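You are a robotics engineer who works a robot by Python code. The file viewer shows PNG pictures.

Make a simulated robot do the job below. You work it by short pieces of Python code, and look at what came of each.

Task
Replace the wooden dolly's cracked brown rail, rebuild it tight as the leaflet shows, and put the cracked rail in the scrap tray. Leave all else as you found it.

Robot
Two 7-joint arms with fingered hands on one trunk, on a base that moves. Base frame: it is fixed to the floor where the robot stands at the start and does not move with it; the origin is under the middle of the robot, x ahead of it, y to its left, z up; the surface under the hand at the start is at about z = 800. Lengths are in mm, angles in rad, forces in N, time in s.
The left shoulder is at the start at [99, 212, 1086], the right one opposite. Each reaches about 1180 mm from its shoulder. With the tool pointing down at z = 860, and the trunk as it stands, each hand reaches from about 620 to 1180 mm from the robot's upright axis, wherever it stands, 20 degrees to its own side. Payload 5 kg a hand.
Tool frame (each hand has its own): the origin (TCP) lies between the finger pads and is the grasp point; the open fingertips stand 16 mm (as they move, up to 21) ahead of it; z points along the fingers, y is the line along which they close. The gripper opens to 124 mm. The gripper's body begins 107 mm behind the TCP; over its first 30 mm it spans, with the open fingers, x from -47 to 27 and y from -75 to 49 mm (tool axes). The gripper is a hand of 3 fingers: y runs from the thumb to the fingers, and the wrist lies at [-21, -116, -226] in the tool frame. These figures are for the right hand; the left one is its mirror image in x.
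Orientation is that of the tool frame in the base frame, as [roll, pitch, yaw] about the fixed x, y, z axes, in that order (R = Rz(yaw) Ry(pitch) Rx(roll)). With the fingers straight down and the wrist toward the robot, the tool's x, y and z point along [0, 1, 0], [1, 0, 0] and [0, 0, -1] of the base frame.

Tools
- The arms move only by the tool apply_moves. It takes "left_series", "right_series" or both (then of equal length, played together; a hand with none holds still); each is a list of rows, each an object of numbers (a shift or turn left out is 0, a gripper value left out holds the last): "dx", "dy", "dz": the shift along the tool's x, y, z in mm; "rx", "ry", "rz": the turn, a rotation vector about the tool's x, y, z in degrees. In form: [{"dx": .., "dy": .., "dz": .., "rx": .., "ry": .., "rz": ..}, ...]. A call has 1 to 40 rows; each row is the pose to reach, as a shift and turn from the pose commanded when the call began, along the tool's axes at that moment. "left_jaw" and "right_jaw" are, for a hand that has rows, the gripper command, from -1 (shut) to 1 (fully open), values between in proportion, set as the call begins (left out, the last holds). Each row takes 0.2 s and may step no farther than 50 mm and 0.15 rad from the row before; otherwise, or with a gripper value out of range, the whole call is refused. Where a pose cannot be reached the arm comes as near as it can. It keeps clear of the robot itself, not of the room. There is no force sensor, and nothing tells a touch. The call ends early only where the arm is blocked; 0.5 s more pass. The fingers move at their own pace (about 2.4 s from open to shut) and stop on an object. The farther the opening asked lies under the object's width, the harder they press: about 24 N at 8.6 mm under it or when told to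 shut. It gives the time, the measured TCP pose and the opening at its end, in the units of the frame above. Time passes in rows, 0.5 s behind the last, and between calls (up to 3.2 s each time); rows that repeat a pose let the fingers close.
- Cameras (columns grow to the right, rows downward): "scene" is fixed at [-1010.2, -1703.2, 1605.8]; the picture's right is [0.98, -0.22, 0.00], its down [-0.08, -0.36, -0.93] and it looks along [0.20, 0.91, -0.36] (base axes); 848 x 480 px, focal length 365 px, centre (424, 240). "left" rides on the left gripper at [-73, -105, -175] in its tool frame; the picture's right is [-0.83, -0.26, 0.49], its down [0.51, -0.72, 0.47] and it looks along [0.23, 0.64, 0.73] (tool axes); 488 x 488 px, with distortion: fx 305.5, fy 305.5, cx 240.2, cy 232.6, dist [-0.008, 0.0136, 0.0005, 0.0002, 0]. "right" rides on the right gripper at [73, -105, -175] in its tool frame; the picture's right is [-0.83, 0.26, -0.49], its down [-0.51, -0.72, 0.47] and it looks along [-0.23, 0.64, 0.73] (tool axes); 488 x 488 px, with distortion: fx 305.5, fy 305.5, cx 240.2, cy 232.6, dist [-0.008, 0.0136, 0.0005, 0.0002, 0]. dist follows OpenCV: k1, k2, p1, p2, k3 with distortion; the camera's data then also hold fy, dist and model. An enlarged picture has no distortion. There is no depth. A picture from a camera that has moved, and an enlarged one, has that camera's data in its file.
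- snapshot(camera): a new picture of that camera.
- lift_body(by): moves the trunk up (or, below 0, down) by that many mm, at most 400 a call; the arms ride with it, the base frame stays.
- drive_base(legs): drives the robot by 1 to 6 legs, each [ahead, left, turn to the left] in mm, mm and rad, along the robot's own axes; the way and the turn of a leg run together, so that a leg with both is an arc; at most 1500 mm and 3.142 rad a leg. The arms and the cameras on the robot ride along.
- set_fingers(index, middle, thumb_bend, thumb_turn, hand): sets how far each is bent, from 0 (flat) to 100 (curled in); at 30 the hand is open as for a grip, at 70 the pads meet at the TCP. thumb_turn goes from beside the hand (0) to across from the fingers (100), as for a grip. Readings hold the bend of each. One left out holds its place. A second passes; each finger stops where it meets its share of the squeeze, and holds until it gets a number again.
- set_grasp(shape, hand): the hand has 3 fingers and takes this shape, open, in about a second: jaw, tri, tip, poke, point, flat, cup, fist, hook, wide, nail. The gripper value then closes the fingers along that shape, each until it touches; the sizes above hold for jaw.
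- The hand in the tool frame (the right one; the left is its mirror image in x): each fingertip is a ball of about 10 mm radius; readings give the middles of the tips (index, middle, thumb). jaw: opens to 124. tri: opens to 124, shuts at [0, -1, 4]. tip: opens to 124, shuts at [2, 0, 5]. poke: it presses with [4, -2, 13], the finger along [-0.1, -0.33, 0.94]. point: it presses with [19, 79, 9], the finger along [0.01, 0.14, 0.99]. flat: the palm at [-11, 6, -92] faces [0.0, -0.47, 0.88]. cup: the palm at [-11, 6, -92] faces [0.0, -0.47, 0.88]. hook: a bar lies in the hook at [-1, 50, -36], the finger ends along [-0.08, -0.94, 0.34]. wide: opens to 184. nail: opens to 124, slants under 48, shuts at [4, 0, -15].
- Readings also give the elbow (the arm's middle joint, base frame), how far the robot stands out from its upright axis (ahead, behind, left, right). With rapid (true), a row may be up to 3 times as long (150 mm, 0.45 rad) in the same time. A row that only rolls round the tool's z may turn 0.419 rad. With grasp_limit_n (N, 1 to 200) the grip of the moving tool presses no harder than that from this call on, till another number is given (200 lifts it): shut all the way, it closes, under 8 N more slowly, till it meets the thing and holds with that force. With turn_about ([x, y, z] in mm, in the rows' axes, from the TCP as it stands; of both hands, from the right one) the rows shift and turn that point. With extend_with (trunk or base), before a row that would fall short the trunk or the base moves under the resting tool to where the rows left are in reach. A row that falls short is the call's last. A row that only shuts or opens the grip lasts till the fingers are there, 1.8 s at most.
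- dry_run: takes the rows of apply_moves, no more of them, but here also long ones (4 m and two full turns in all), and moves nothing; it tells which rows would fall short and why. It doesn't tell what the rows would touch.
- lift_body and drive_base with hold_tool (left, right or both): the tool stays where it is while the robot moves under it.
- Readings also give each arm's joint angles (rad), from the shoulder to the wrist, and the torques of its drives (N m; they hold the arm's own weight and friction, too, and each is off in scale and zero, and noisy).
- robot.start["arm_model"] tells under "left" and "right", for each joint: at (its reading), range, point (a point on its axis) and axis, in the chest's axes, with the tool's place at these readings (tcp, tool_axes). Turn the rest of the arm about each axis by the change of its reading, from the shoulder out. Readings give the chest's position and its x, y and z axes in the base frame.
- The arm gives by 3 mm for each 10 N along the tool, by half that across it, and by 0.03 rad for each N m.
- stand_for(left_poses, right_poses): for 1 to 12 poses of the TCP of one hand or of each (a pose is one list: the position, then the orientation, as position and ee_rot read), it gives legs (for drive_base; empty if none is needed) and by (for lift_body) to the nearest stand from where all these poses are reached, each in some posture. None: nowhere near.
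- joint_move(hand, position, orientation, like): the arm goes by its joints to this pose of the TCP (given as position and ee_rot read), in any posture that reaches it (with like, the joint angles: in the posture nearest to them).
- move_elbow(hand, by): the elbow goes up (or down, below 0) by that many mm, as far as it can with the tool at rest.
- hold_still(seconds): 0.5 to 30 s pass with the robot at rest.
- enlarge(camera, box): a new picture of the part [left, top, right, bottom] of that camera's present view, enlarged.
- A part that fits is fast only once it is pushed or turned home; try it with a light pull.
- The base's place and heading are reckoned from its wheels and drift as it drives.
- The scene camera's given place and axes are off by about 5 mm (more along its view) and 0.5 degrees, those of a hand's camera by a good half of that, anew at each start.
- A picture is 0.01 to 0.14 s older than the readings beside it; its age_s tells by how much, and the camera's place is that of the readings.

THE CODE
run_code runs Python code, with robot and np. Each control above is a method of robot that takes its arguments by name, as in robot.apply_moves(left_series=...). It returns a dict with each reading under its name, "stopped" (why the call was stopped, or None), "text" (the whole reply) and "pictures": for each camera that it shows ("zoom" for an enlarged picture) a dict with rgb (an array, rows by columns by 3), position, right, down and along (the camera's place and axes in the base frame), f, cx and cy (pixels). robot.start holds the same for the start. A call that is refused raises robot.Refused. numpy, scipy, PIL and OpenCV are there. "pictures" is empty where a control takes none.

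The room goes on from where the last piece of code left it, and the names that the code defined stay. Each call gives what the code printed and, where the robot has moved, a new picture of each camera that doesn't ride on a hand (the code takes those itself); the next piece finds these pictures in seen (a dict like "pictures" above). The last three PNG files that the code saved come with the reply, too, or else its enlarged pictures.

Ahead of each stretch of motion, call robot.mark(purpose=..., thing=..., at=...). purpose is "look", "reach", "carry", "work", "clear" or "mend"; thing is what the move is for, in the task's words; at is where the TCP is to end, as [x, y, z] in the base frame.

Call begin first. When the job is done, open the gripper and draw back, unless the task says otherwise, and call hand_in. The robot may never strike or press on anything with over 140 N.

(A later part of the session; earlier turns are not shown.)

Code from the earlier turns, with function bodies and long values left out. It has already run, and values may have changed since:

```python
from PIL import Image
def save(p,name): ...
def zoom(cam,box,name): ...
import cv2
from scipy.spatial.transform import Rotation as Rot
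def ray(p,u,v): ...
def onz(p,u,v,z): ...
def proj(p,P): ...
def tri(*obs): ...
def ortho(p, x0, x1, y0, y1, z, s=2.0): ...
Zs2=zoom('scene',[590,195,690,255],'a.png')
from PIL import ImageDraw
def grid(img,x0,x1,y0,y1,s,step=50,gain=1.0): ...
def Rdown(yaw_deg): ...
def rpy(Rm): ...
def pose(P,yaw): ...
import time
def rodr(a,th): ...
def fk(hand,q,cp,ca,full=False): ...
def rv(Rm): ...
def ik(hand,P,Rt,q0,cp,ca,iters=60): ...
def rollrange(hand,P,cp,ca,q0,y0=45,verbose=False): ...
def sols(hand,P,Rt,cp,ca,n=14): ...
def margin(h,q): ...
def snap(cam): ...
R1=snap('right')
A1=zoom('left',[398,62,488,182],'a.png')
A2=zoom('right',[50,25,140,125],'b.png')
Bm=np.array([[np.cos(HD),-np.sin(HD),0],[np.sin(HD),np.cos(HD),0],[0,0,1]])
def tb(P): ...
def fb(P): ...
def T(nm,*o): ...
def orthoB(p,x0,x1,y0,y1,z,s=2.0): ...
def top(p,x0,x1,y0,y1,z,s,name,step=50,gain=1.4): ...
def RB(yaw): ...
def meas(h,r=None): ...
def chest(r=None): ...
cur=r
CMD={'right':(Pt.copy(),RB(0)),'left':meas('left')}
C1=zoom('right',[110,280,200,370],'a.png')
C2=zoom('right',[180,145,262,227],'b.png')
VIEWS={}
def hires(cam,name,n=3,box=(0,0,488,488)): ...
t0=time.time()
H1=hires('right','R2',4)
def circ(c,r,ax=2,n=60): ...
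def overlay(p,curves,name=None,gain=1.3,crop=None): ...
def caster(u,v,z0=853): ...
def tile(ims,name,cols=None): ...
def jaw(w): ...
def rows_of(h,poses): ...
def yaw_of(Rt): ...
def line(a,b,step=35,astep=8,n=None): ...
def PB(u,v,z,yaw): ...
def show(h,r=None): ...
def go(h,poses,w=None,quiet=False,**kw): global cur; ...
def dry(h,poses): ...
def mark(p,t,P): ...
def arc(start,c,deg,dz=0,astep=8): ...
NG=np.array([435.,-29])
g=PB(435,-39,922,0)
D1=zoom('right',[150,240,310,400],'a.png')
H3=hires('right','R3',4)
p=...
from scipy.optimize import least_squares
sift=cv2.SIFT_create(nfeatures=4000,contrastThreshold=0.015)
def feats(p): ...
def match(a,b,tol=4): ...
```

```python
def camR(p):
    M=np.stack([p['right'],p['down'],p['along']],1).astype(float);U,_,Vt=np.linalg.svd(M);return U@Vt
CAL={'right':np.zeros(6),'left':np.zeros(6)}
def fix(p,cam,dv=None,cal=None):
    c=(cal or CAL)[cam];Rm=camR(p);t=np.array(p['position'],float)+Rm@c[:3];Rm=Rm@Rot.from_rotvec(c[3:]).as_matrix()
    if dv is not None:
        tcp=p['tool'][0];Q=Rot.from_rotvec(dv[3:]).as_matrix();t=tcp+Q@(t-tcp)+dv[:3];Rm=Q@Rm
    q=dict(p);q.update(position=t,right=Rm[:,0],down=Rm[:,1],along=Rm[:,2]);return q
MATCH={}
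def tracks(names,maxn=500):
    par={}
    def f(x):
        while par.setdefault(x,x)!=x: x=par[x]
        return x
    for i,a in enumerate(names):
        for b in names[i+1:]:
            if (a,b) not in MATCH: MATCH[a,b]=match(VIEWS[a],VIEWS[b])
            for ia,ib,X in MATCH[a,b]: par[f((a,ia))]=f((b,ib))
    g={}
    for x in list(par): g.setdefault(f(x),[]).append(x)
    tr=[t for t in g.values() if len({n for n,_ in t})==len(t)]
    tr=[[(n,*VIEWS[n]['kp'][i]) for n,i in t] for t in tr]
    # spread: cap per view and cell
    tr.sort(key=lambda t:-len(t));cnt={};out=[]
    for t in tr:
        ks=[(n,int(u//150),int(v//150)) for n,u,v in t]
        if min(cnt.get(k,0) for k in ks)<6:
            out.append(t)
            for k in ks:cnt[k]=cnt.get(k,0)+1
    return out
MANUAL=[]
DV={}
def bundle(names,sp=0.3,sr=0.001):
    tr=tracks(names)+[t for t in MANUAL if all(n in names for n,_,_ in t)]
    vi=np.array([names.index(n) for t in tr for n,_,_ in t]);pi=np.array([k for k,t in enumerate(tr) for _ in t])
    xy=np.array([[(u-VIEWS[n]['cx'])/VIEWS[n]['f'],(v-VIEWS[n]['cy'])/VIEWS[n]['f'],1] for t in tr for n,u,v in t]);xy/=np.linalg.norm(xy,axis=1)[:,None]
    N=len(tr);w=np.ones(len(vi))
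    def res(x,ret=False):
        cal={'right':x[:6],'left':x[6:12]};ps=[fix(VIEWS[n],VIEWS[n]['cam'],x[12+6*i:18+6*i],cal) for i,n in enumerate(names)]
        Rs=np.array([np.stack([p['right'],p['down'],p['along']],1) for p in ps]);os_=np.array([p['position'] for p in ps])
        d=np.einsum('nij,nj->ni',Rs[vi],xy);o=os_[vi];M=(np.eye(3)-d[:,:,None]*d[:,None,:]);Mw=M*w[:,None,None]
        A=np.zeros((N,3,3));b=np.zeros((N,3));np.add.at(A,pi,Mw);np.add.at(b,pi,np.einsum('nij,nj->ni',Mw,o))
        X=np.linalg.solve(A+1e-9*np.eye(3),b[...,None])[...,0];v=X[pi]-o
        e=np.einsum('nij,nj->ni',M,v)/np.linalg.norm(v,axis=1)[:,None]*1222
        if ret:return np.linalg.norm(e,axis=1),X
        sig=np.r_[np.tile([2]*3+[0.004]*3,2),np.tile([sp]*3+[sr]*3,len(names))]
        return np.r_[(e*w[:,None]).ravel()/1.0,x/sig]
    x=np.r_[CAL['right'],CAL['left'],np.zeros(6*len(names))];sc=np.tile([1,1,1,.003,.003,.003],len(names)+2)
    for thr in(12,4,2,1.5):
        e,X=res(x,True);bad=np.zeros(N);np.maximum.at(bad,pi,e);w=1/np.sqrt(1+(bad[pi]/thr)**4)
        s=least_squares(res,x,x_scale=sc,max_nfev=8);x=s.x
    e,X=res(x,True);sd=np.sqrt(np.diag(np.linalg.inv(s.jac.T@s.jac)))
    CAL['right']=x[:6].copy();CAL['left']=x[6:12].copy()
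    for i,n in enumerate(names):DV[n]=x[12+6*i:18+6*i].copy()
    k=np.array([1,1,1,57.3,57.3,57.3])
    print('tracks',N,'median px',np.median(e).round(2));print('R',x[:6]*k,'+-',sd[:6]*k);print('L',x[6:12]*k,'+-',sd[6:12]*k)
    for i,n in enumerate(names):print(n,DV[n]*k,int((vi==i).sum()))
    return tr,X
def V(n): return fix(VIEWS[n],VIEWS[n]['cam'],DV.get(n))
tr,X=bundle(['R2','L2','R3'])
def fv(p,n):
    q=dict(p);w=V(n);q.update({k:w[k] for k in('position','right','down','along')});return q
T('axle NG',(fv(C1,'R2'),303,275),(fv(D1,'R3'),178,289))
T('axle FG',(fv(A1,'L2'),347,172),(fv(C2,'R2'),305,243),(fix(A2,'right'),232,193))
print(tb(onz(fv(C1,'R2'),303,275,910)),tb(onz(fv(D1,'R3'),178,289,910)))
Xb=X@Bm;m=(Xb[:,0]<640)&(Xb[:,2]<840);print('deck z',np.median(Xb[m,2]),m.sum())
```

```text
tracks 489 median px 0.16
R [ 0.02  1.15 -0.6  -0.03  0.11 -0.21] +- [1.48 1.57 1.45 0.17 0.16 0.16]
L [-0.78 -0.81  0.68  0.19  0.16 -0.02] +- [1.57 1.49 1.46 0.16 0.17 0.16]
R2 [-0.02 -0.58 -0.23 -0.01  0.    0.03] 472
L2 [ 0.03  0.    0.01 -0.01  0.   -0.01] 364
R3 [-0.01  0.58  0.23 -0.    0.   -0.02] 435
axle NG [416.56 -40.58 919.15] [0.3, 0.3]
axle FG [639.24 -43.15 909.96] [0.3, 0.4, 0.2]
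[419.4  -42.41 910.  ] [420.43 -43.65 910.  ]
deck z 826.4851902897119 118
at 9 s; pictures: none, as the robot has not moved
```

```python
NG=np.array([435.,-30.5]);FG=np.array([654.3,-31])
g=PB(435.3,-41,921,0)
mark('reach','near grey caster',g[0])
go('right',line(CMD['right'],g,step=12),w=42)
go('right',[g],w=0)
print(cur['right_fingertips'],cur['right_joint torques'])
D2=zoom('right',[150,220,310,380],'a.png')
zoom('scene',[605,215,655,255],'b.png');
```

```text
right t 9.9 P [435.61 -39.87 921.8 ] yaw -0.2 dP [0.31 1.13 0.8 ] dR [-0.29  0.26 -0.16] w 42.0 bend [58.0, 57.0, 56.0, 100.0] stop None
right t 11.8 P [434.34 -39.39 921.3 ] yaw -0.2 dP [-0.96  1.61  0.3 ] dR [-0.17  0.15 -0.16] w 18.7 bend [66.0, 65.0, 63.0, 100.0] stop None
[[7.8, 16.9, 4.0], [-16.0, 17.4, 5.2], [0.4, -21.8, 2.8]] [27.45, 2.3, 18.22, -1.93, -1.48, -0.07, 0.23]
at 12 s; pictures: scene, a.png, b.png
```

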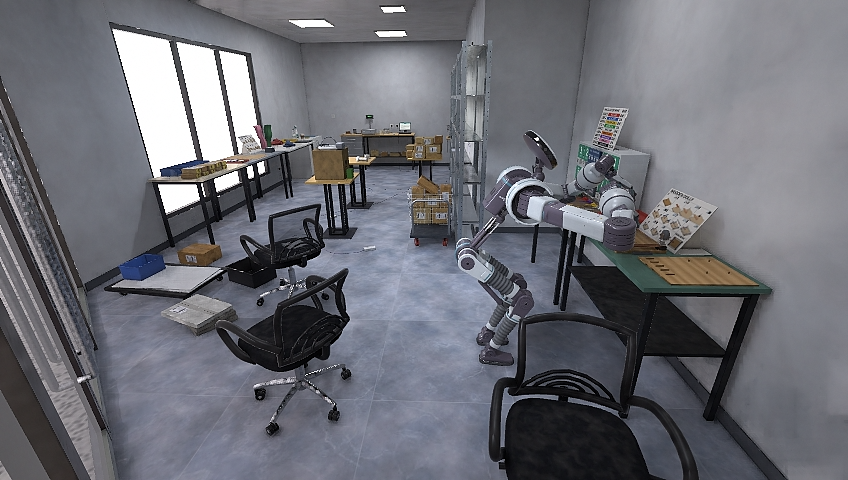

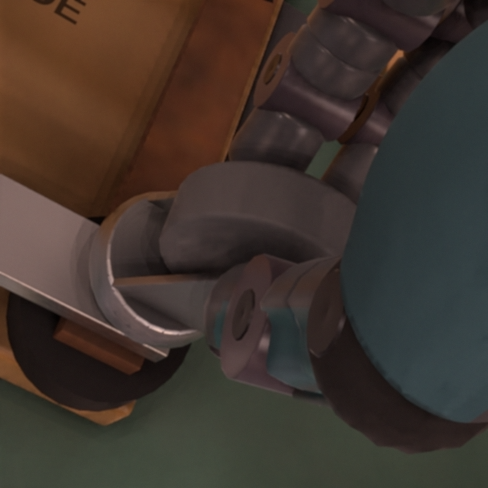

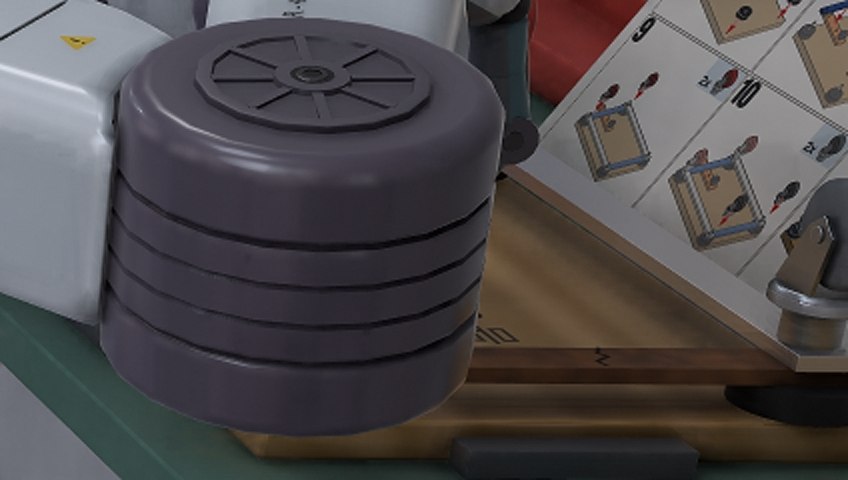

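```python
a=arc(CMD['right'],NG,64,dz=0.3)
mark('work','near grey caster',a[-1][0])
go('right',a)
print(cur['right_fingertips'],cur['right_joint torques'],cur['right_joint angles'])
D3=zoom('right',[130,220,310,400],'a.png')
Rr=snap('right');save(Rr,'b.png')
```

```text
right t 13.9 P [443.74 -33.6  922.7 ] yaw 63.8 dP [-0.83  1.24  1.4 ] dR [-0.21 -0.09 -0.16] w 17.4 bend [67.0, 66.0, 63.0, 100.0] stop None
[[7.9, 16.3, 3.9], [-16.3, 15.7, 5.0], [0.3, -21.4, 2.5]] [27.85, 2.95, 20.65, -2.38, -0.56, 1.19, 0.1] [2.08, 1.126, -1.274, 2.161, 1.684, -1.112, -0.093]
at 14 s; pictures: scene, a.png, b.png
```

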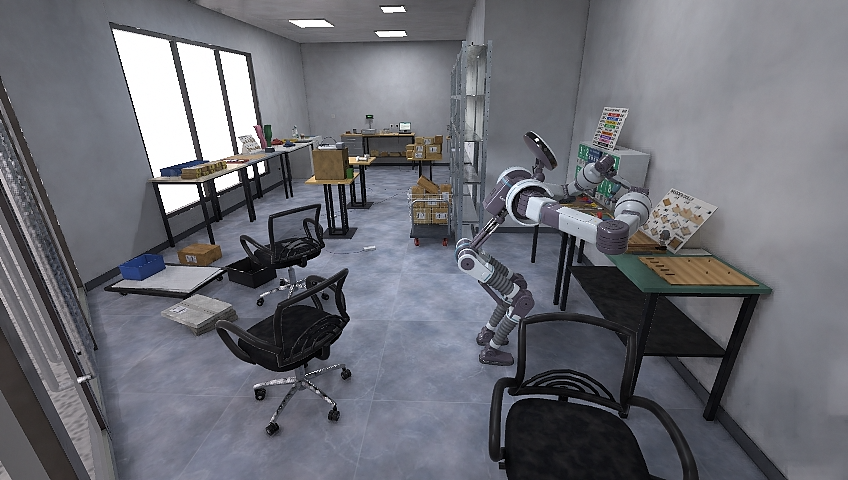

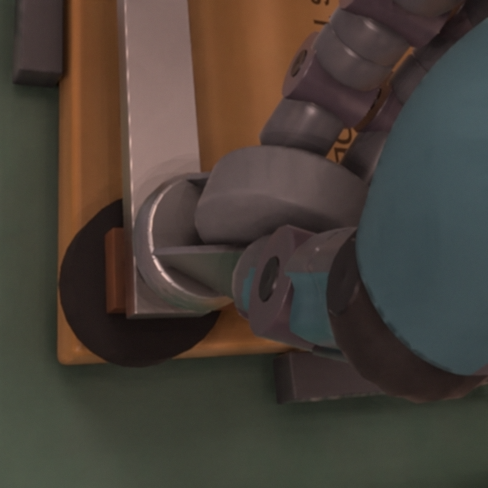

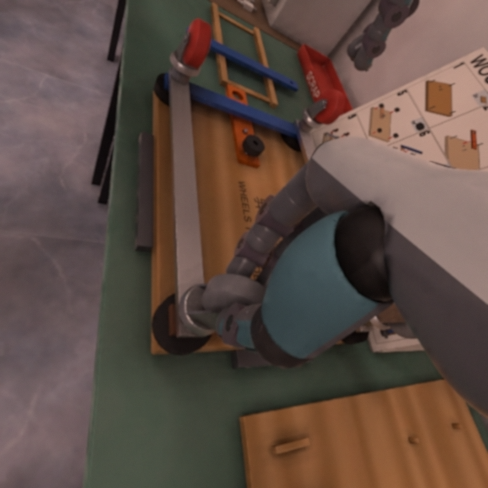

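```python
hires('right','R4',4)
a=arc(CMD['right'],NG,116,dz=1.5)
mark('work','near grey caster',a[-1][0])
go('right',a)
print(cur['right_fingertips'],cur['right_joint torques'],cur['right_joint angles'])
D4=zoom('right',[130,220,310,400],'a.png')
H=hires('right','R5',4);Image.fromarray(H['rgb']).resize((976,976)).save('b.png')
zoom('scene',[608,222,648,252],'c.png');
```

```text
right t 17.3 P [433.42 -19.84 922.  ] yaw 179.9 dP [-1.28  0.16 -0.8 ] dR [ 0.17 -0.21 -0.07] w 16.8 bend [66.0, 65.0, 63.0, 100.0] stop None
[[8.9, 16.7, 5.0], [-15.7, 18.3, 4.1], [0.0, -19.9, 3.7]] [38.79, -0.85, 21.36, -0.96, 1.29, -0.56, 0.19] [2.217, 0.707, -1.466, 1.775, 2.211, -1.95, -1.92]
at 17 s; pictures: scene, a.png, b.png, c.png
```

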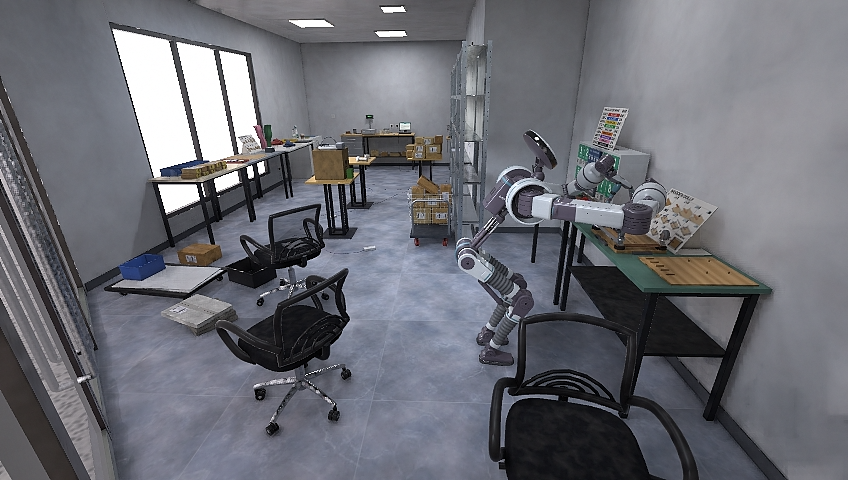

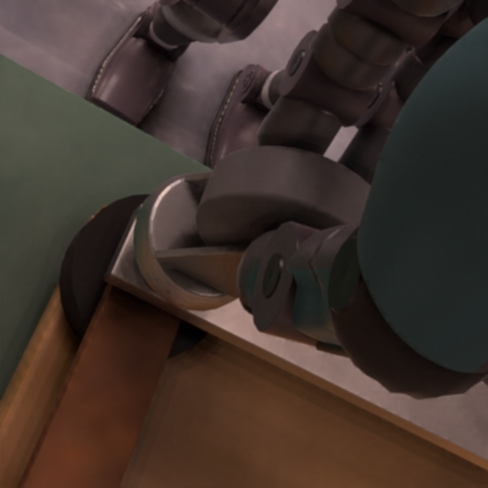

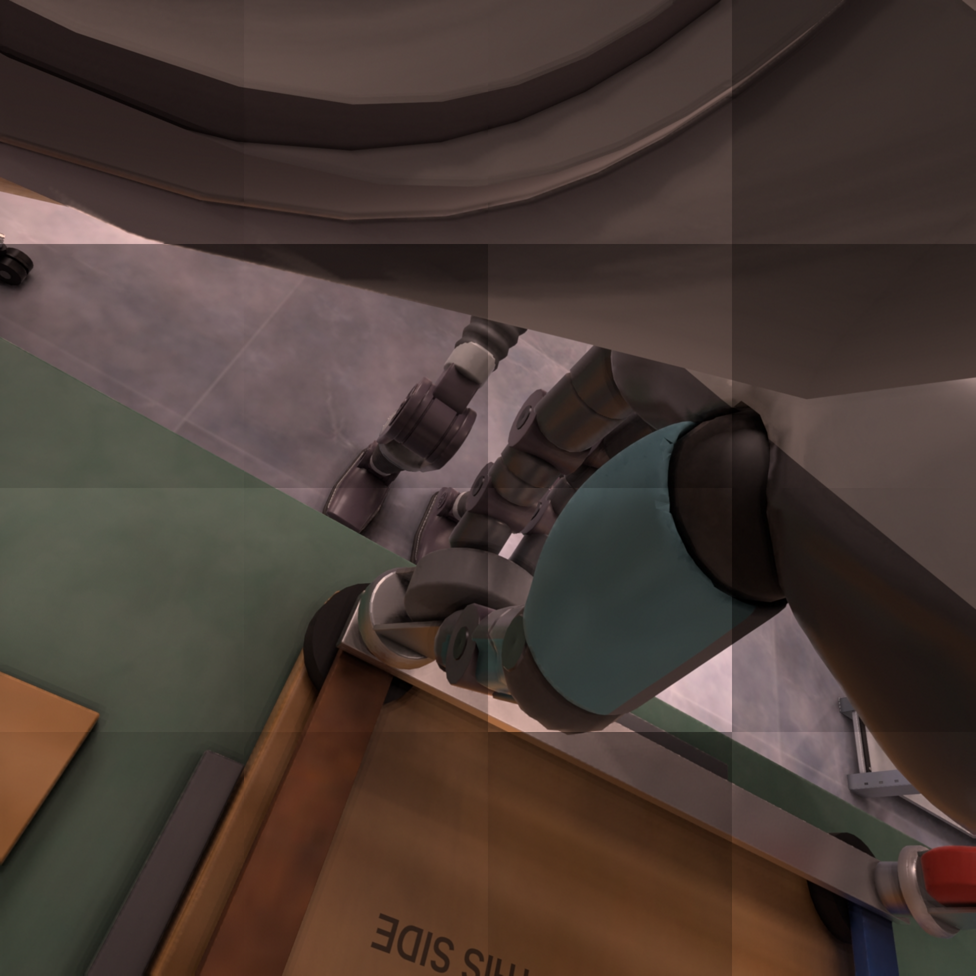

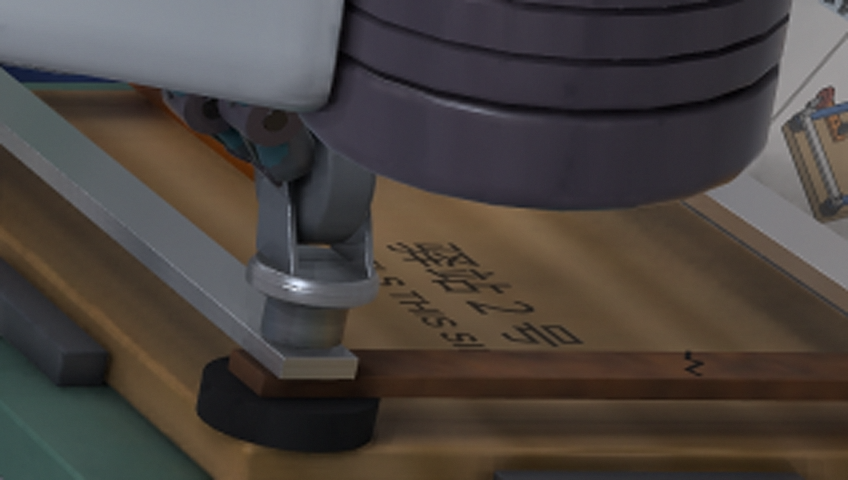

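```python
names=['R2','L2','R3','R4','R5']
tr,X=bundle(names,sp=0.5,sr=0.0012)
Xb=X@Bm;m=(Xb[:,0]<640)&(Xb[:,2]<840);print('deck z',np.median(Xb[m,2]),m.sum())
def sview(p,x0,x1,z0,z1,v,s=8):
    xs=np.arange(x0,x1,1/s);zs=np.arange(z1,z0,-1/s);X,Z=np.meshgrid(xs,zs)
    P=np.stack([X.ravel(),np.full(X.size,v),Z.ravel()],1)@Bm.T
    uv=proj(p,P).reshape(X.shape+(2,)).astype(np.float32)
    return cv2.remap(p['rgb'].astype(np.uint8),uv[...,0],uv[...,1],cv2.INTER_CUBIC)
Zn=robot.enlarge(camera='scene',box=[590,195,690,255])['pictures']['zoom']
def crop(p,b,s): return Image.fromarray(p['rgb'].astype(np.uint8)).crop(b).resize(((b[2]-b[0])*s,(b[3]-b[1])*s),Image.BICUBIC)
tile([crop(Zs2,(220,320,330,430),5),crop(Zn,(220,320,330,430),5)],'a.png');print(Zn['f'],np.linalg.norm(fb([435,-30,860])-Zn['position']))
tile([overlay(fv(C1,'R2'),caster(*NG)[:3]),overlay(fv(D1,'R3'),caster(*NG)[:3]),overlay(fv(D3,'R4'),caster(*NG)[:3]),overlay(fv(D4,'R5'),caster(*NG)[:3])],'b.png',2)
```

```text
tracks 572 median px 0.18
R [ 0.31  0.46  0.55  0.1   0.07 -0.23] +- [0.97 0.99 1.2  0.1  0.1  0.14]
L [-1.38 -1.7   1.28  0.18  0.15 -0.03] +- [1.28 1.14 1.21 0.13 0.13 0.14]
R2 [-0.05 -0.63 -0.32 -0.   -0.01  0.04] 483
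L2 [ 0.15 -0.01  0.03 -0.02  0.01 -0.01] 432
R3 [-0.07  0.68  0.45 -0.01 -0.01 -0.04] 438
R4 [ 0.07 -0.04 -0.07 -0.    0.01  0.02] 102
R5 [-0.11  0.   -0.08  0.02 -0.   -0.  ] 20
deck z 827.4119652601083 133
2922.5 2237.9145679709222
at 17 s; pictures: a.png, b.png
```

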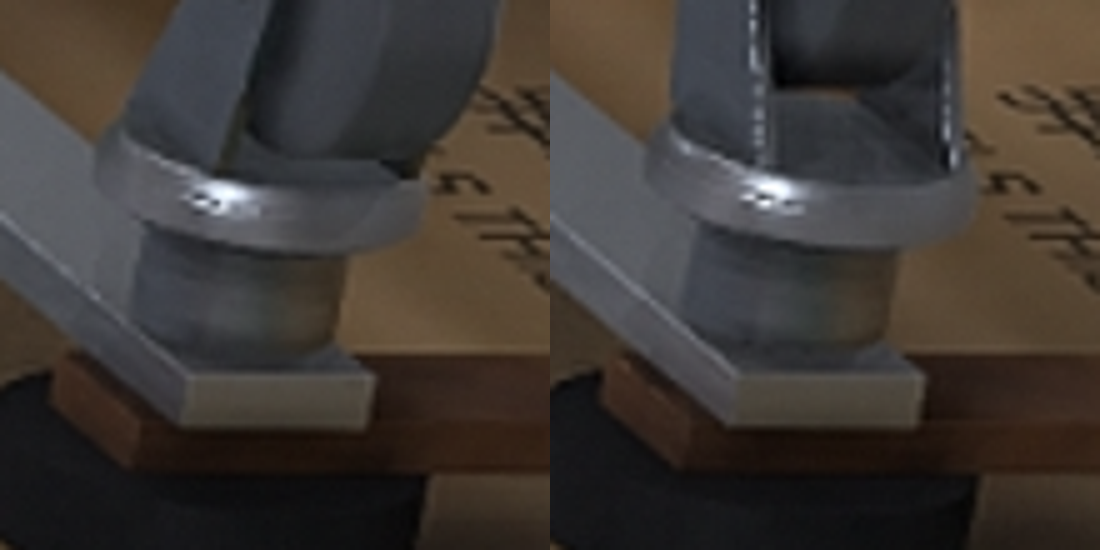

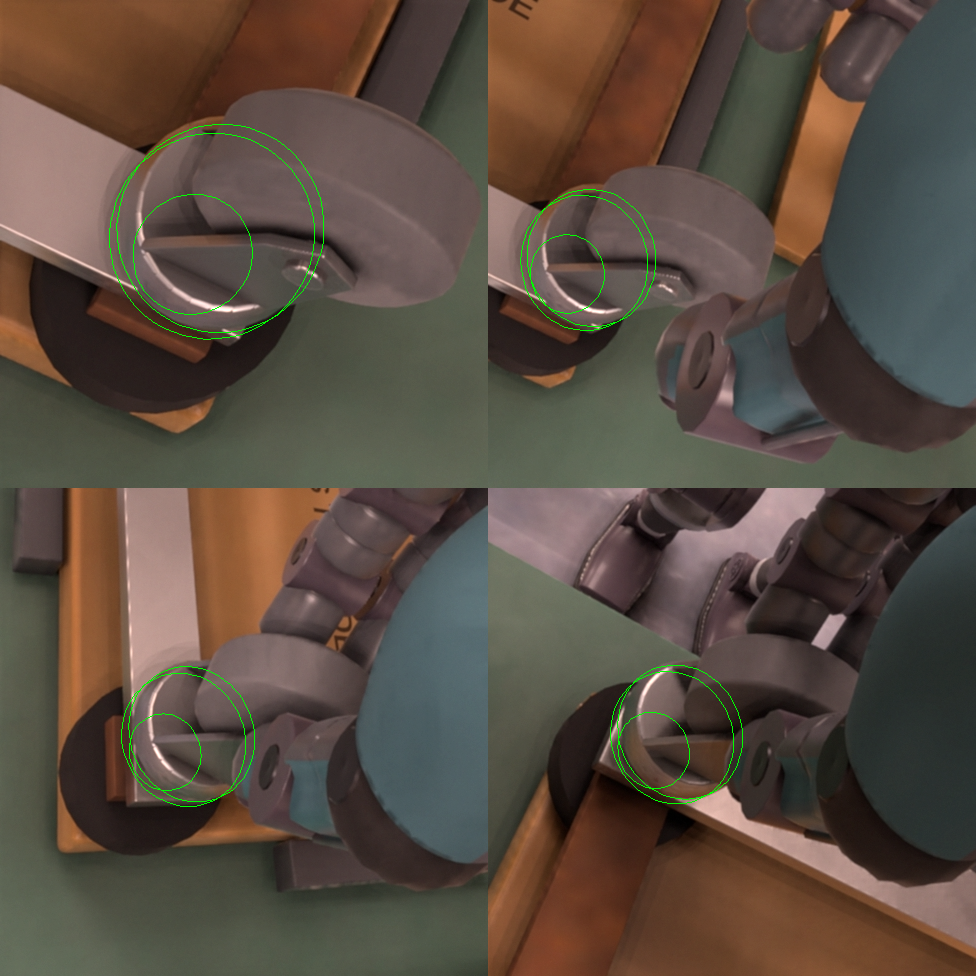

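```python
def roll(start,deg,astep=22.5):
    P0,R0_=start;n=int(np.ceil(abs(deg)/astep-1e-9))
    return [(P0.copy(),Rot.from_euler('z',deg*t,degrees=True).as_matrix()@R0_) for t in np.arange(1,n+1)/n]
def grip_pose(c,phi,yaw,z):
    # phi: how far the caster is turned anticlockwise from wheel toward -v
    a=np.radians(phi);wc=np.array(c)+12*np.array([np.sin(a),-np.cos(a)])
    b=np.radians(yaw);xt=np.array([-np.sin(b),np.cos(b)])
    t=wc+2.5*xt+np.array([0.7,-0.9])
    return PB(t[0],t[1],z,yaw)
def regrip(c,phi,yaw,z,thing,deg=-180):
    h='right';g=grip_pose(c,phi,yaw,z);s=CMD[h]
    mark('reach',thing,g[0])
    pre=line(s,(g[0],s[1]),n=3)
    go(h,pre+roll(pre[-1],deg),w=64,quiet=True)
    CMD[h]=g
    go(h,[g],w=0)
def stroke(c,deg,dz,thing):
    a=arc(CMD['right'],c,deg,dz=dz,astep=8.4);mark('work',thing,a[-1][0]);go('right',a)
regrip(NG,180,0,922,'near grey caster')
print(cur['right_fingertips'])
E1=zoom('right',[130,220,310,400],'b.png')
if 14<cur['right_gripper_width']<27:
    stroke(NG,180,3,'near grey caster')
    Zn2=robot.enlarge(camera='scene',box=[590,195,690,255])['pictures']['zoom']
    tile([crop(Zn,(220,320,330,430),5),crop(Zn2,(220,320,330,430),5)],'a.png')
    E2=zoom('right',[130,220,310,400],'c.png')
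```

```text
right t 22.4 P [436.15 -16.91 923.1 ] yaw 0.1 dP [ 0.45 -0.01  1.1 ] dR [-0.06 -0.03  0.13] w 17.6 bend [65.0, 66.0, 63.0, 100.0] stop None
[[9.0, 17.1, 4.2], [-16.0, 14.6, 5.6], [0.6, -21.7, 2.3]]
right t 27.3 P [433.64 -44.04 923.7 ] yaw -179.6 dP [-0.66  0.06 -1.3 ] dR [0.46 0.04 0.45] w 16.4 bend [66.0, 65.0, 63.0, 100.0] stop None
at 27 s; pictures: scene, b.png, a.png, c.png
```

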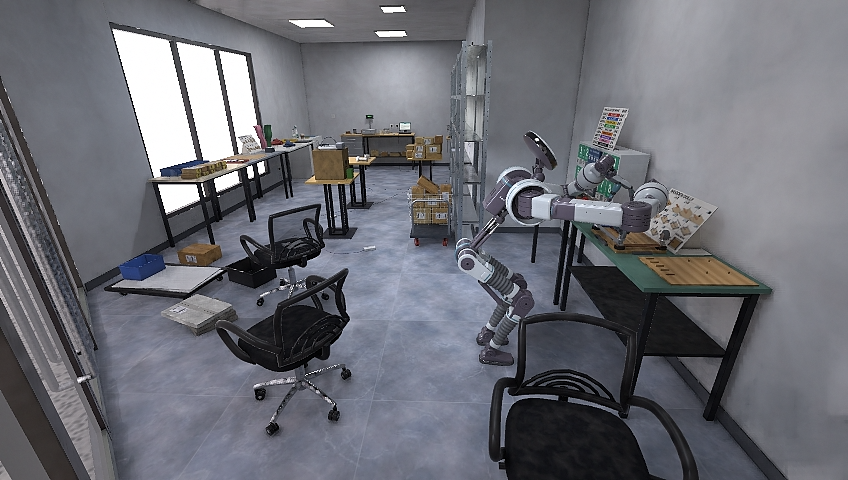

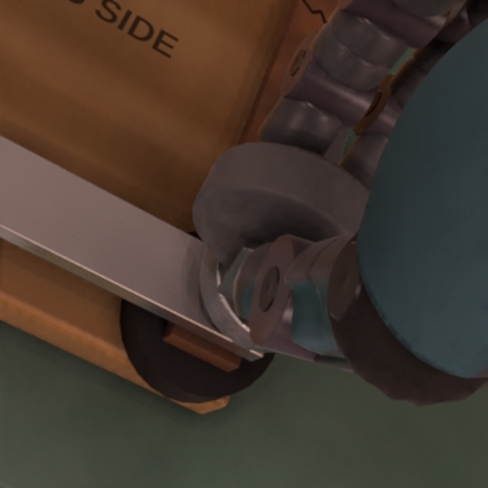

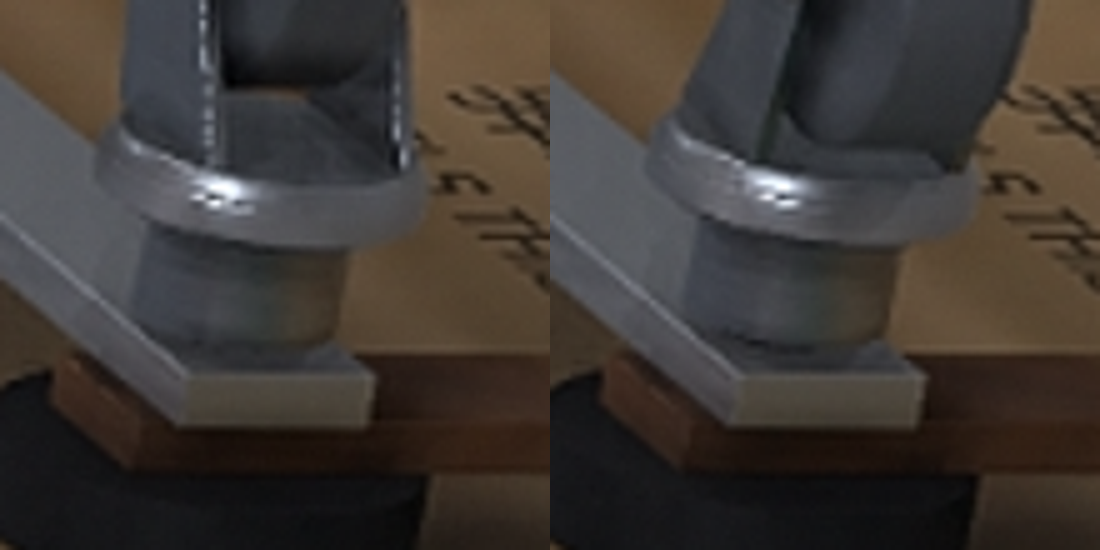

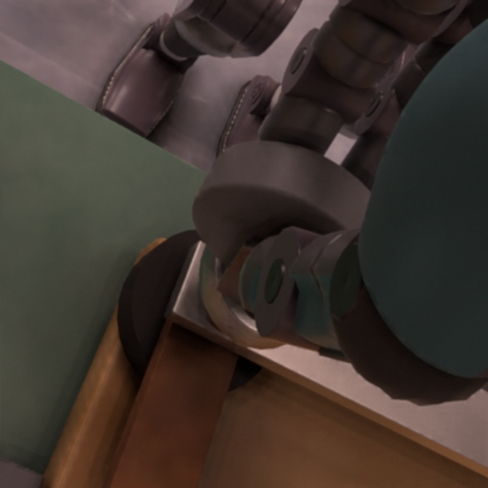

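```python
def shift(a,b,box,m=8):
    ga=cv2.cvtColor(a['rgb'].astype(np.uint8),cv2.COLOR_RGB2GRAY).astype(np.float32);gb=cv2.cvtColor(b['rgb'].astype(np.uint8),cv2.COLOR_RGB2GRAY).astype(np.float32)
    l,t,r_,bt=box;k=5
    tp=cv2.resize(ga[t:bt,l:r_],None,fx=k,fy=k,interpolation=cv2.INTER_CUBIC);im=cv2.resize(gb[t-2*m:bt+3,l-4:r_+4],None,fx=k,fy=k,interpolation=cv2.INTER_CUBIC)
    s=cv2.matchTemplate(im,tp,cv2.TM_CCOEFF_NORMED);_,q,_,(x,y)=cv2.minMaxLoc(s);return x/k-4,-(y/k-2*m),q
def szoom(): return robot.enlarge(camera='scene',box=[590,195,690,255])['pictures']['zoom']
ringbox=(248,355,300,378)
print(shift(Zs2,Zn,ringbox),shift(Zs2,Zn2,ringbox))
phi=360;Zl=Zn2
for k in range(2):
    regrip(NG,phi,0,922+phi/360*1.25,'near grey caster')
    if not 14<cur['right_gripper_width']<27: break
    stroke(NG,180,3.2,'near grey caster');phi+=180
    Zk=szoom();sh=shift(Zs2,Zk,ringbox);print(phi,sh)
    if sh[1]/1.35>phi/360*1.25+0.9 or sh[2]<0.7: break
tile([crop(Zs2,(220,320,330,430),5),crop(Zk,(220,320,330,430),5)],'a.png')
E2=zoom('right',[130,220,310,400],'c.png')
```

```text
(-0.6000000000000001, 1.1999999999999993, 0.9617184996604919) (-0.7999999999999998, 2.0, 0.9389233589172363)
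right t 32.7 P [437.34 -41.26 923.5 ] yaw 0.2 dP [ 1.64 -0.36  0.25] dR [ 0.11 -0.09  0.18] w 16.9 bend [65.0, 69.0, 59.0, 100.0] stop None
right t 37.6 P [431.82 -18.51 926.6 ] yaw 179.9 dP [-2.48  1.59  0.15] dR [ 0.52  0.26 -0.07] w 9.5 bend [67.0, 70.0, 62.0, 100.0] stop None
540 (1.5999999999999996, 2.4000000000000004, 0.9436526298522949)
right t 43.5 P [435.43 -16.17 924.9 ] yaw -0.0 dP [-0.27  0.73  1.02] dR [ 0.11 -0.03 -0.05] w 21.9 bend [60.0, 65.0, 64.0, 100.0] stop None
right t 48.4 P [434.12 -41.63 925.6 ] yaw -179.7 dP [-0.18  2.47 -1.48] dR [ 0.29 -0.15  0.33] w 20.0 bend [62.0, 65.0, 65.0, 100.0] stop None
720 (1.7999999999999998, 3.0, 0.9510647654533386)
at 48 s; pictures: scene, a.png, c.png
```

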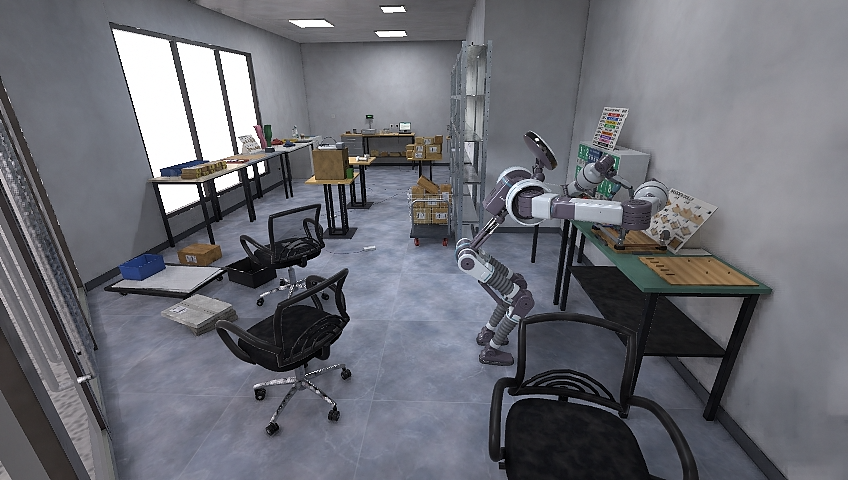

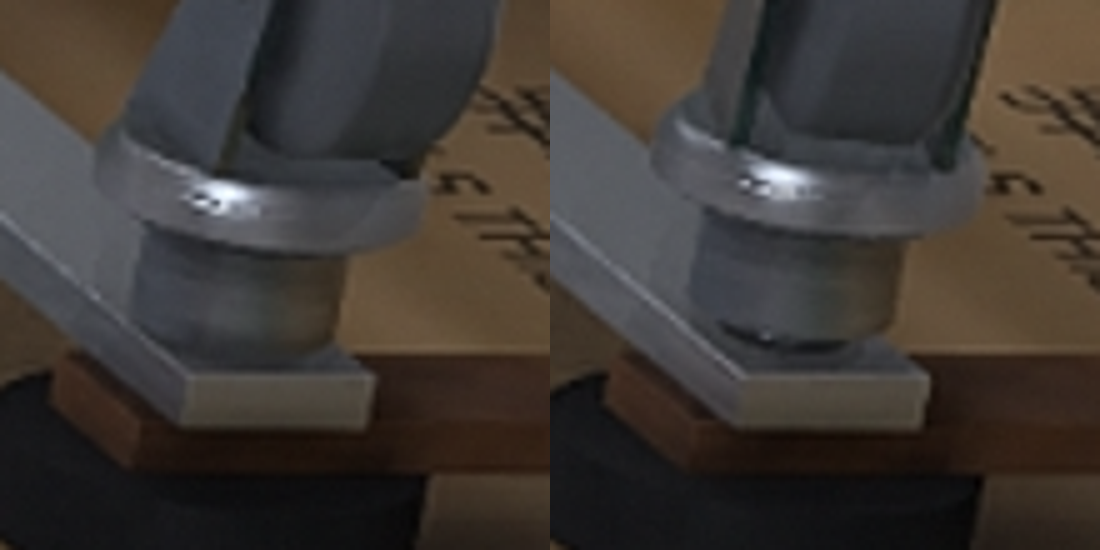

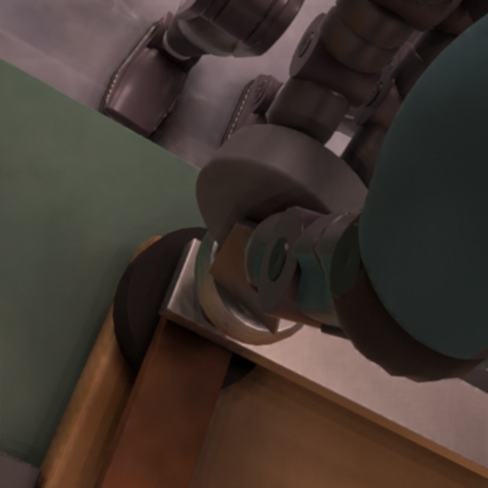

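```python
def caster(u,v,z0=853,phi=0):
    a=np.radians(phi);Rz=np.array([[np.cos(a),-np.sin(a),0],[np.sin(a),np.cos(a),0],[0,0,1]]);o=np.array([u,v,z0])
    fork=np.array([[0,13,22],[0,-5,64],[0,-14,66],[0,-20,58],[0,-13,22]],float)
    cs=[circ([0,0,16],20),circ([0,0,22],20),circ([-9,-12,57],24,0),circ([9,-12,57],24,0),circ([-14.5,-12,57],3.5,0),circ([14.5,-12,57],3.5,0)]
    return [c@Rz.T+o for c in cs]
E=fix(zoom('right',[170,240,300,370],'c.png'),'right')
tile([overlay(E,caster(*NG,855.3,ph)) for ph in(-10,-20,-30,-40)],'a.png',2)
print(cur['right_fingertips'])
```

```text
[[7.0, 23.3, 3.2], [-16.0, 18.1, 4.9], [0.3, -14.5, 2.9]]
at 48 s; pictures: c.png, a.png
```

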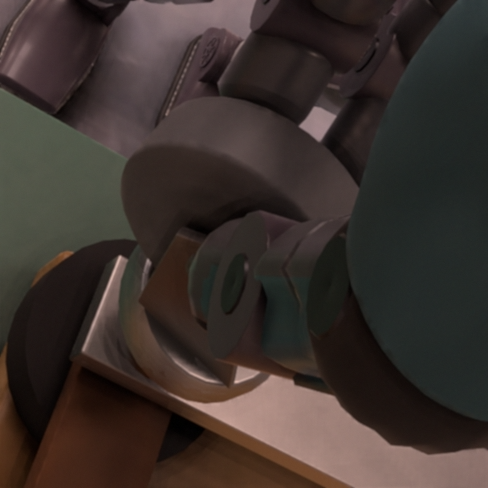

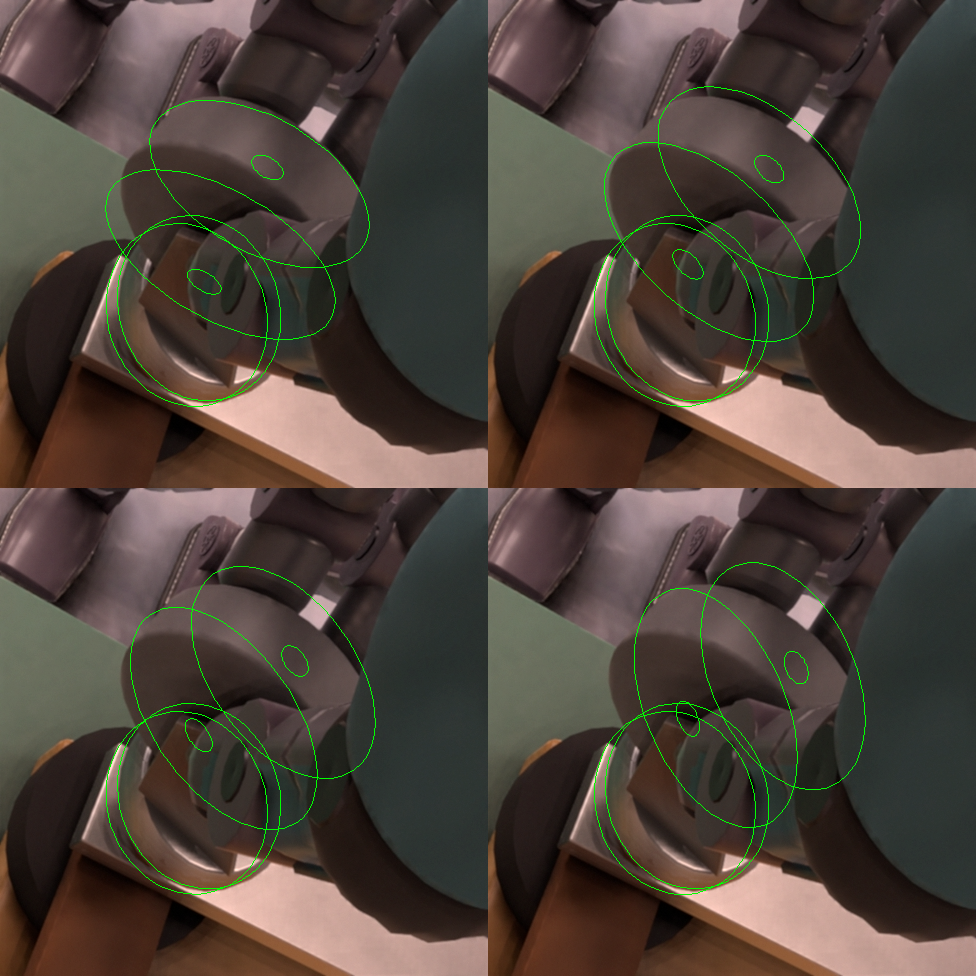

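```python
def edge_img(p,sig=1.2):
    im=cv2.GaussianBlur(np.sqrt(p['rgb'].astype(np.float32)+4),(0,0),sig)
    gx=cv2.Sobel(im,cv2.CV_32F,1,0)/8;gy=cv2.Sobel(im,cv2.CV_32F,0,1)/8
    return gx,gy
def back(c,phi,yaw,z,thing,deg):
    h='right';g=grip_pose(c,phi,yaw,z);s=CMD[h]
    mark('reach',thing,g[0])
    pre=[s,s,s]+line(s,(g[0],s[1]),n=1)
    go(h,pre+roll(pre[-1],deg),w=68,quiet=True);CMD[h]=g;show(h)
phi=704
back(NG,phi,-16,918+2.4,'near grey caster',-196)
E=fix(zoom('right',[160,240,290,370],'c.png'),'right')
tile([overlay(E,caster(*NG,855.3,ph)) for ph in(-6,-16,-26,-36)],'a.png',2)
```

```text
right t 53.8 P [433.46 -39.22 921.  ] yaw -16.0 dP [0.38 1.31 0.6 ] dR [-0.07 -0.25  0.03] w 68.0 bend [48.0, 48.0, 48.0, 100.0] stop None
at 54 s; pictures: scene, c.png, a.png
```

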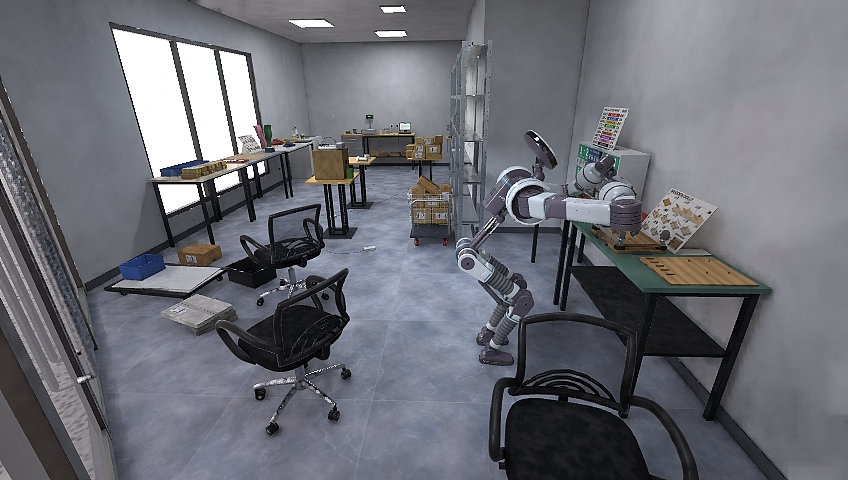

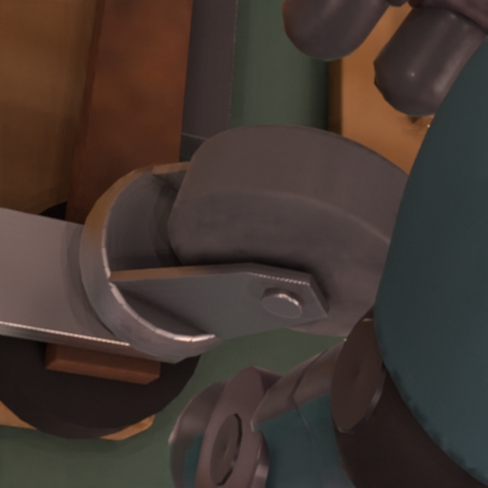

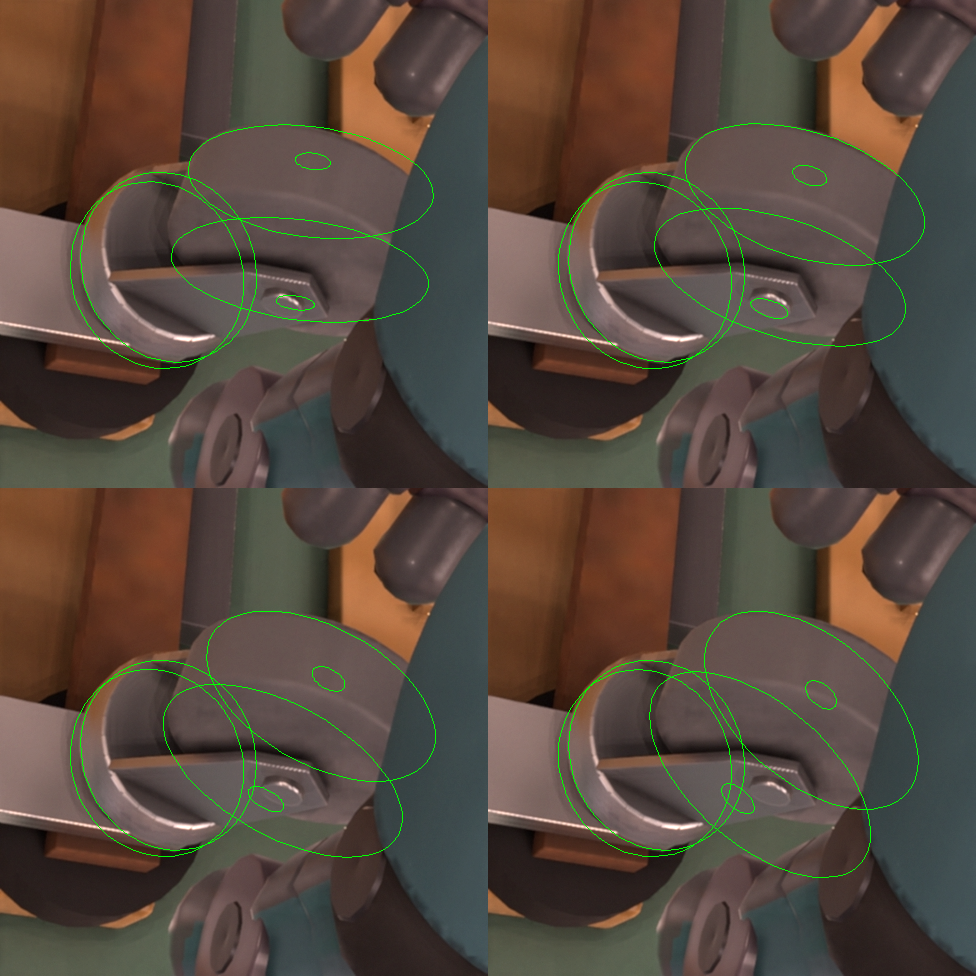

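```python
NG=np.array([436.,-30.5])
go('right',[CMD['right']],w=0);print(cur['right_fingertips'])
stroke(NG,180,2.8,'near grey caster');phi+=180;print(cur['right_fingertips'])
Zk=szoom();sh=shift(Zs2,Zk,ringbox);print(phi,sh)
tile([crop(Zs2,(220,320,330,430),5),crop(Zk,(220,320,330,430),5)],'a.png')
E=fix(zoom('right',[160,240,290,370],'c.png'),'right')
```

```text
right t 56.2 P [431.45 -38.32 921.5 ] yaw -15.8 dP [-1.63  2.21  1.1 ] dR [-0.16 -0.35  0.2 ] w 19.6 bend [66.0, 65.0, 63.0, 100.0] stop None
[[9.6, 17.0, 4.1], [-16.2, 18.4, 5.3], [-0.1, -22.1, 3.7]]
right t 61.2 P [438.1  -20.63 922.8 ] yaw 163.7 dP [-0.82 -0.16 -0.4 ] dR [-0.03  0.1  -0.28] w 18.6 bend [66.0, 65.0, 63.0, 100.0] stop None
[[8.2, 16.8, 4.1], [-14.3, 17.6, 4.0], [2.2, -20.5, 3.5]]
884 (1.7999999999999998, 4.0, 0.9550679326057434)
at 61 s; pictures: scene, a.png, c.png
```

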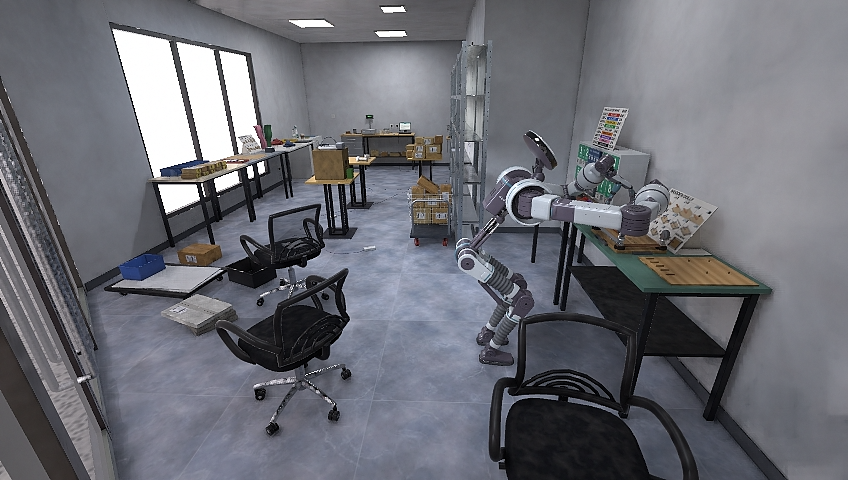

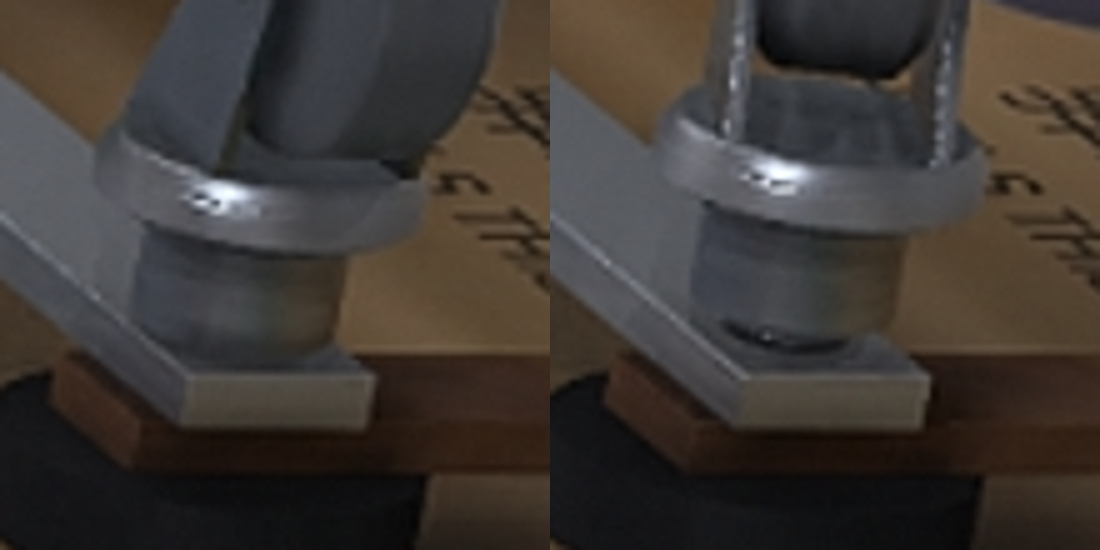

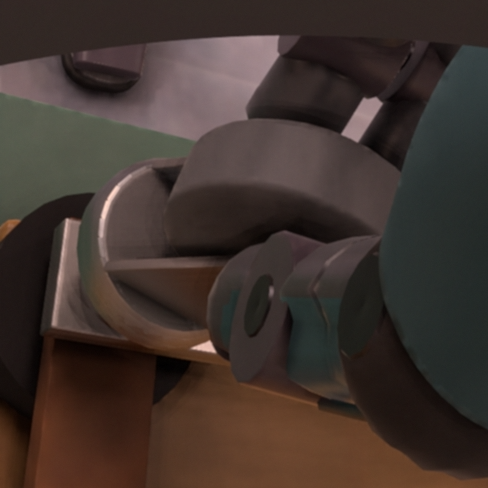

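```python
def tipangle():
    f=np.array(cur['right_fingertips']);return np.degrees(np.arctan2(f[0,1]-f[1,1],24))
for k in range(3):
    back(NG,phi,-16,918+phi/360*1.25,'near grey caster',-180)
    go('right',[CMD['right']],w=0);print('tipangle',tipangle())
    if not 14<cur['right_gripper_width']<27 or abs(tipangle())>12: break
    stroke(NG,180,3.0,'near grey caster');phi+=180
    Zk=szoom();sh=shift(Zs2,Zk,ringbox);print(phi,sh,sh[1]/1.33,phi/360*1.25,tipangle())
    if sh[1]/1.33>phi/360*1.25+0.6 or sh[2]<0.7: break
tile([crop(Zs2,(220,320,330,430),5),crop(Zk,(220,320,330,430),5)],'a.png')
E=fix(zoom('right',[160,240,290,370],'c.png'),'right')
```

```text
right t 66.1 P [442.94 -17.12 920.9 ] yaw -16.3 dP [ 2.25  0.34 -0.17] dR [ 0.3   0.01 -0.26] w 64.7 bend [48.0, 48.0, 50.0, 100.0] stop None
right t 68.4 P [443.33 -17.01 921.1 ] yaw -16.2 dP [2.63 0.45 0.03] dR [-0.   -0.21 -0.2 ] w 21.7 bend [65.0, 64.0, 61.0, 100.0] stop None
tipangle -4.051683837828444
right t 73.2 P [430.56 -44.16 922.5 ] yaw 164.0 dP [-0.74 -0.62 -1.57] dR [0.25 0.44 0.  ] w 16.7 bend [66.0, 66.0, 63.0, 100.0] stop None
1064 (1.7999999999999998, 5.0, 0.9487980604171753) 3.7593984962406015 3.6944444444444446 -0.23873103309891194
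right t 78.2 P [434.89 -41.42 919.2 ] yaw -16.1 dP [ 0.81 -0.89 -2.49] dR [ 0.23 -0.22 -0.09] w 65.5 bend [48.0, 48.0, 51.0, 100.0] stop None
right t 81.4 P [433.68 -40.4  920.8 ] yaw -15.8 dP [-0.4   0.13 -0.89] dR [-0.17 -0.4   0.2 ] w 18.1 bend [68.0, 67.0, 61.0, 100.0] stop None
tipangle 1.9091524329963778
right t 86.3 P [435.36 -20.86 924.  ] yaw 163.8 dP [-2.55 -0.39 -0.69] dR [ 0.24  0.21 -0.23] w 15.3 bend [67.0, 67.0, 62.0, 100.0] stop None
1244 (2.0, 6.0, 0.9391979575157166) 4.511278195488722 4.319444444444445 2.3859440303888126
right t 91.0 P [440.86 -16.34 922.1 ] yaw -16.1 dP [ 0.17  1.12 -0.22] dR [ 0.21 -0.1  -0.09] w 66.6 bend [48.0, 48.0, 49.0, 100.0] stop None
right t 93.5 P [441.   -16.09 922.  ] yaw -16.1 dP [ 0.31  1.37 -0.32] dR [-0.19 -0.04 -0.09] w 22.0 bend [65.0, 65.0, 61.0, 100.0] stop None
tipangle -0.23873103309891194
right t 98.3 P [430.3  -44.34 924.5 ] yaw 164.1 dP [-1.   -0.8  -0.82] dR [0.62 0.1  0.06] w 18.5 bend [66.0, 66.0, 62.0, 100.0] stop None
1424 (2.8, 6.6, 0.9451108574867249) 4.962406015037593 4.944444444444445 -1.4320961841646498
at 98 s; pictures: scene, a.png, c.png
```

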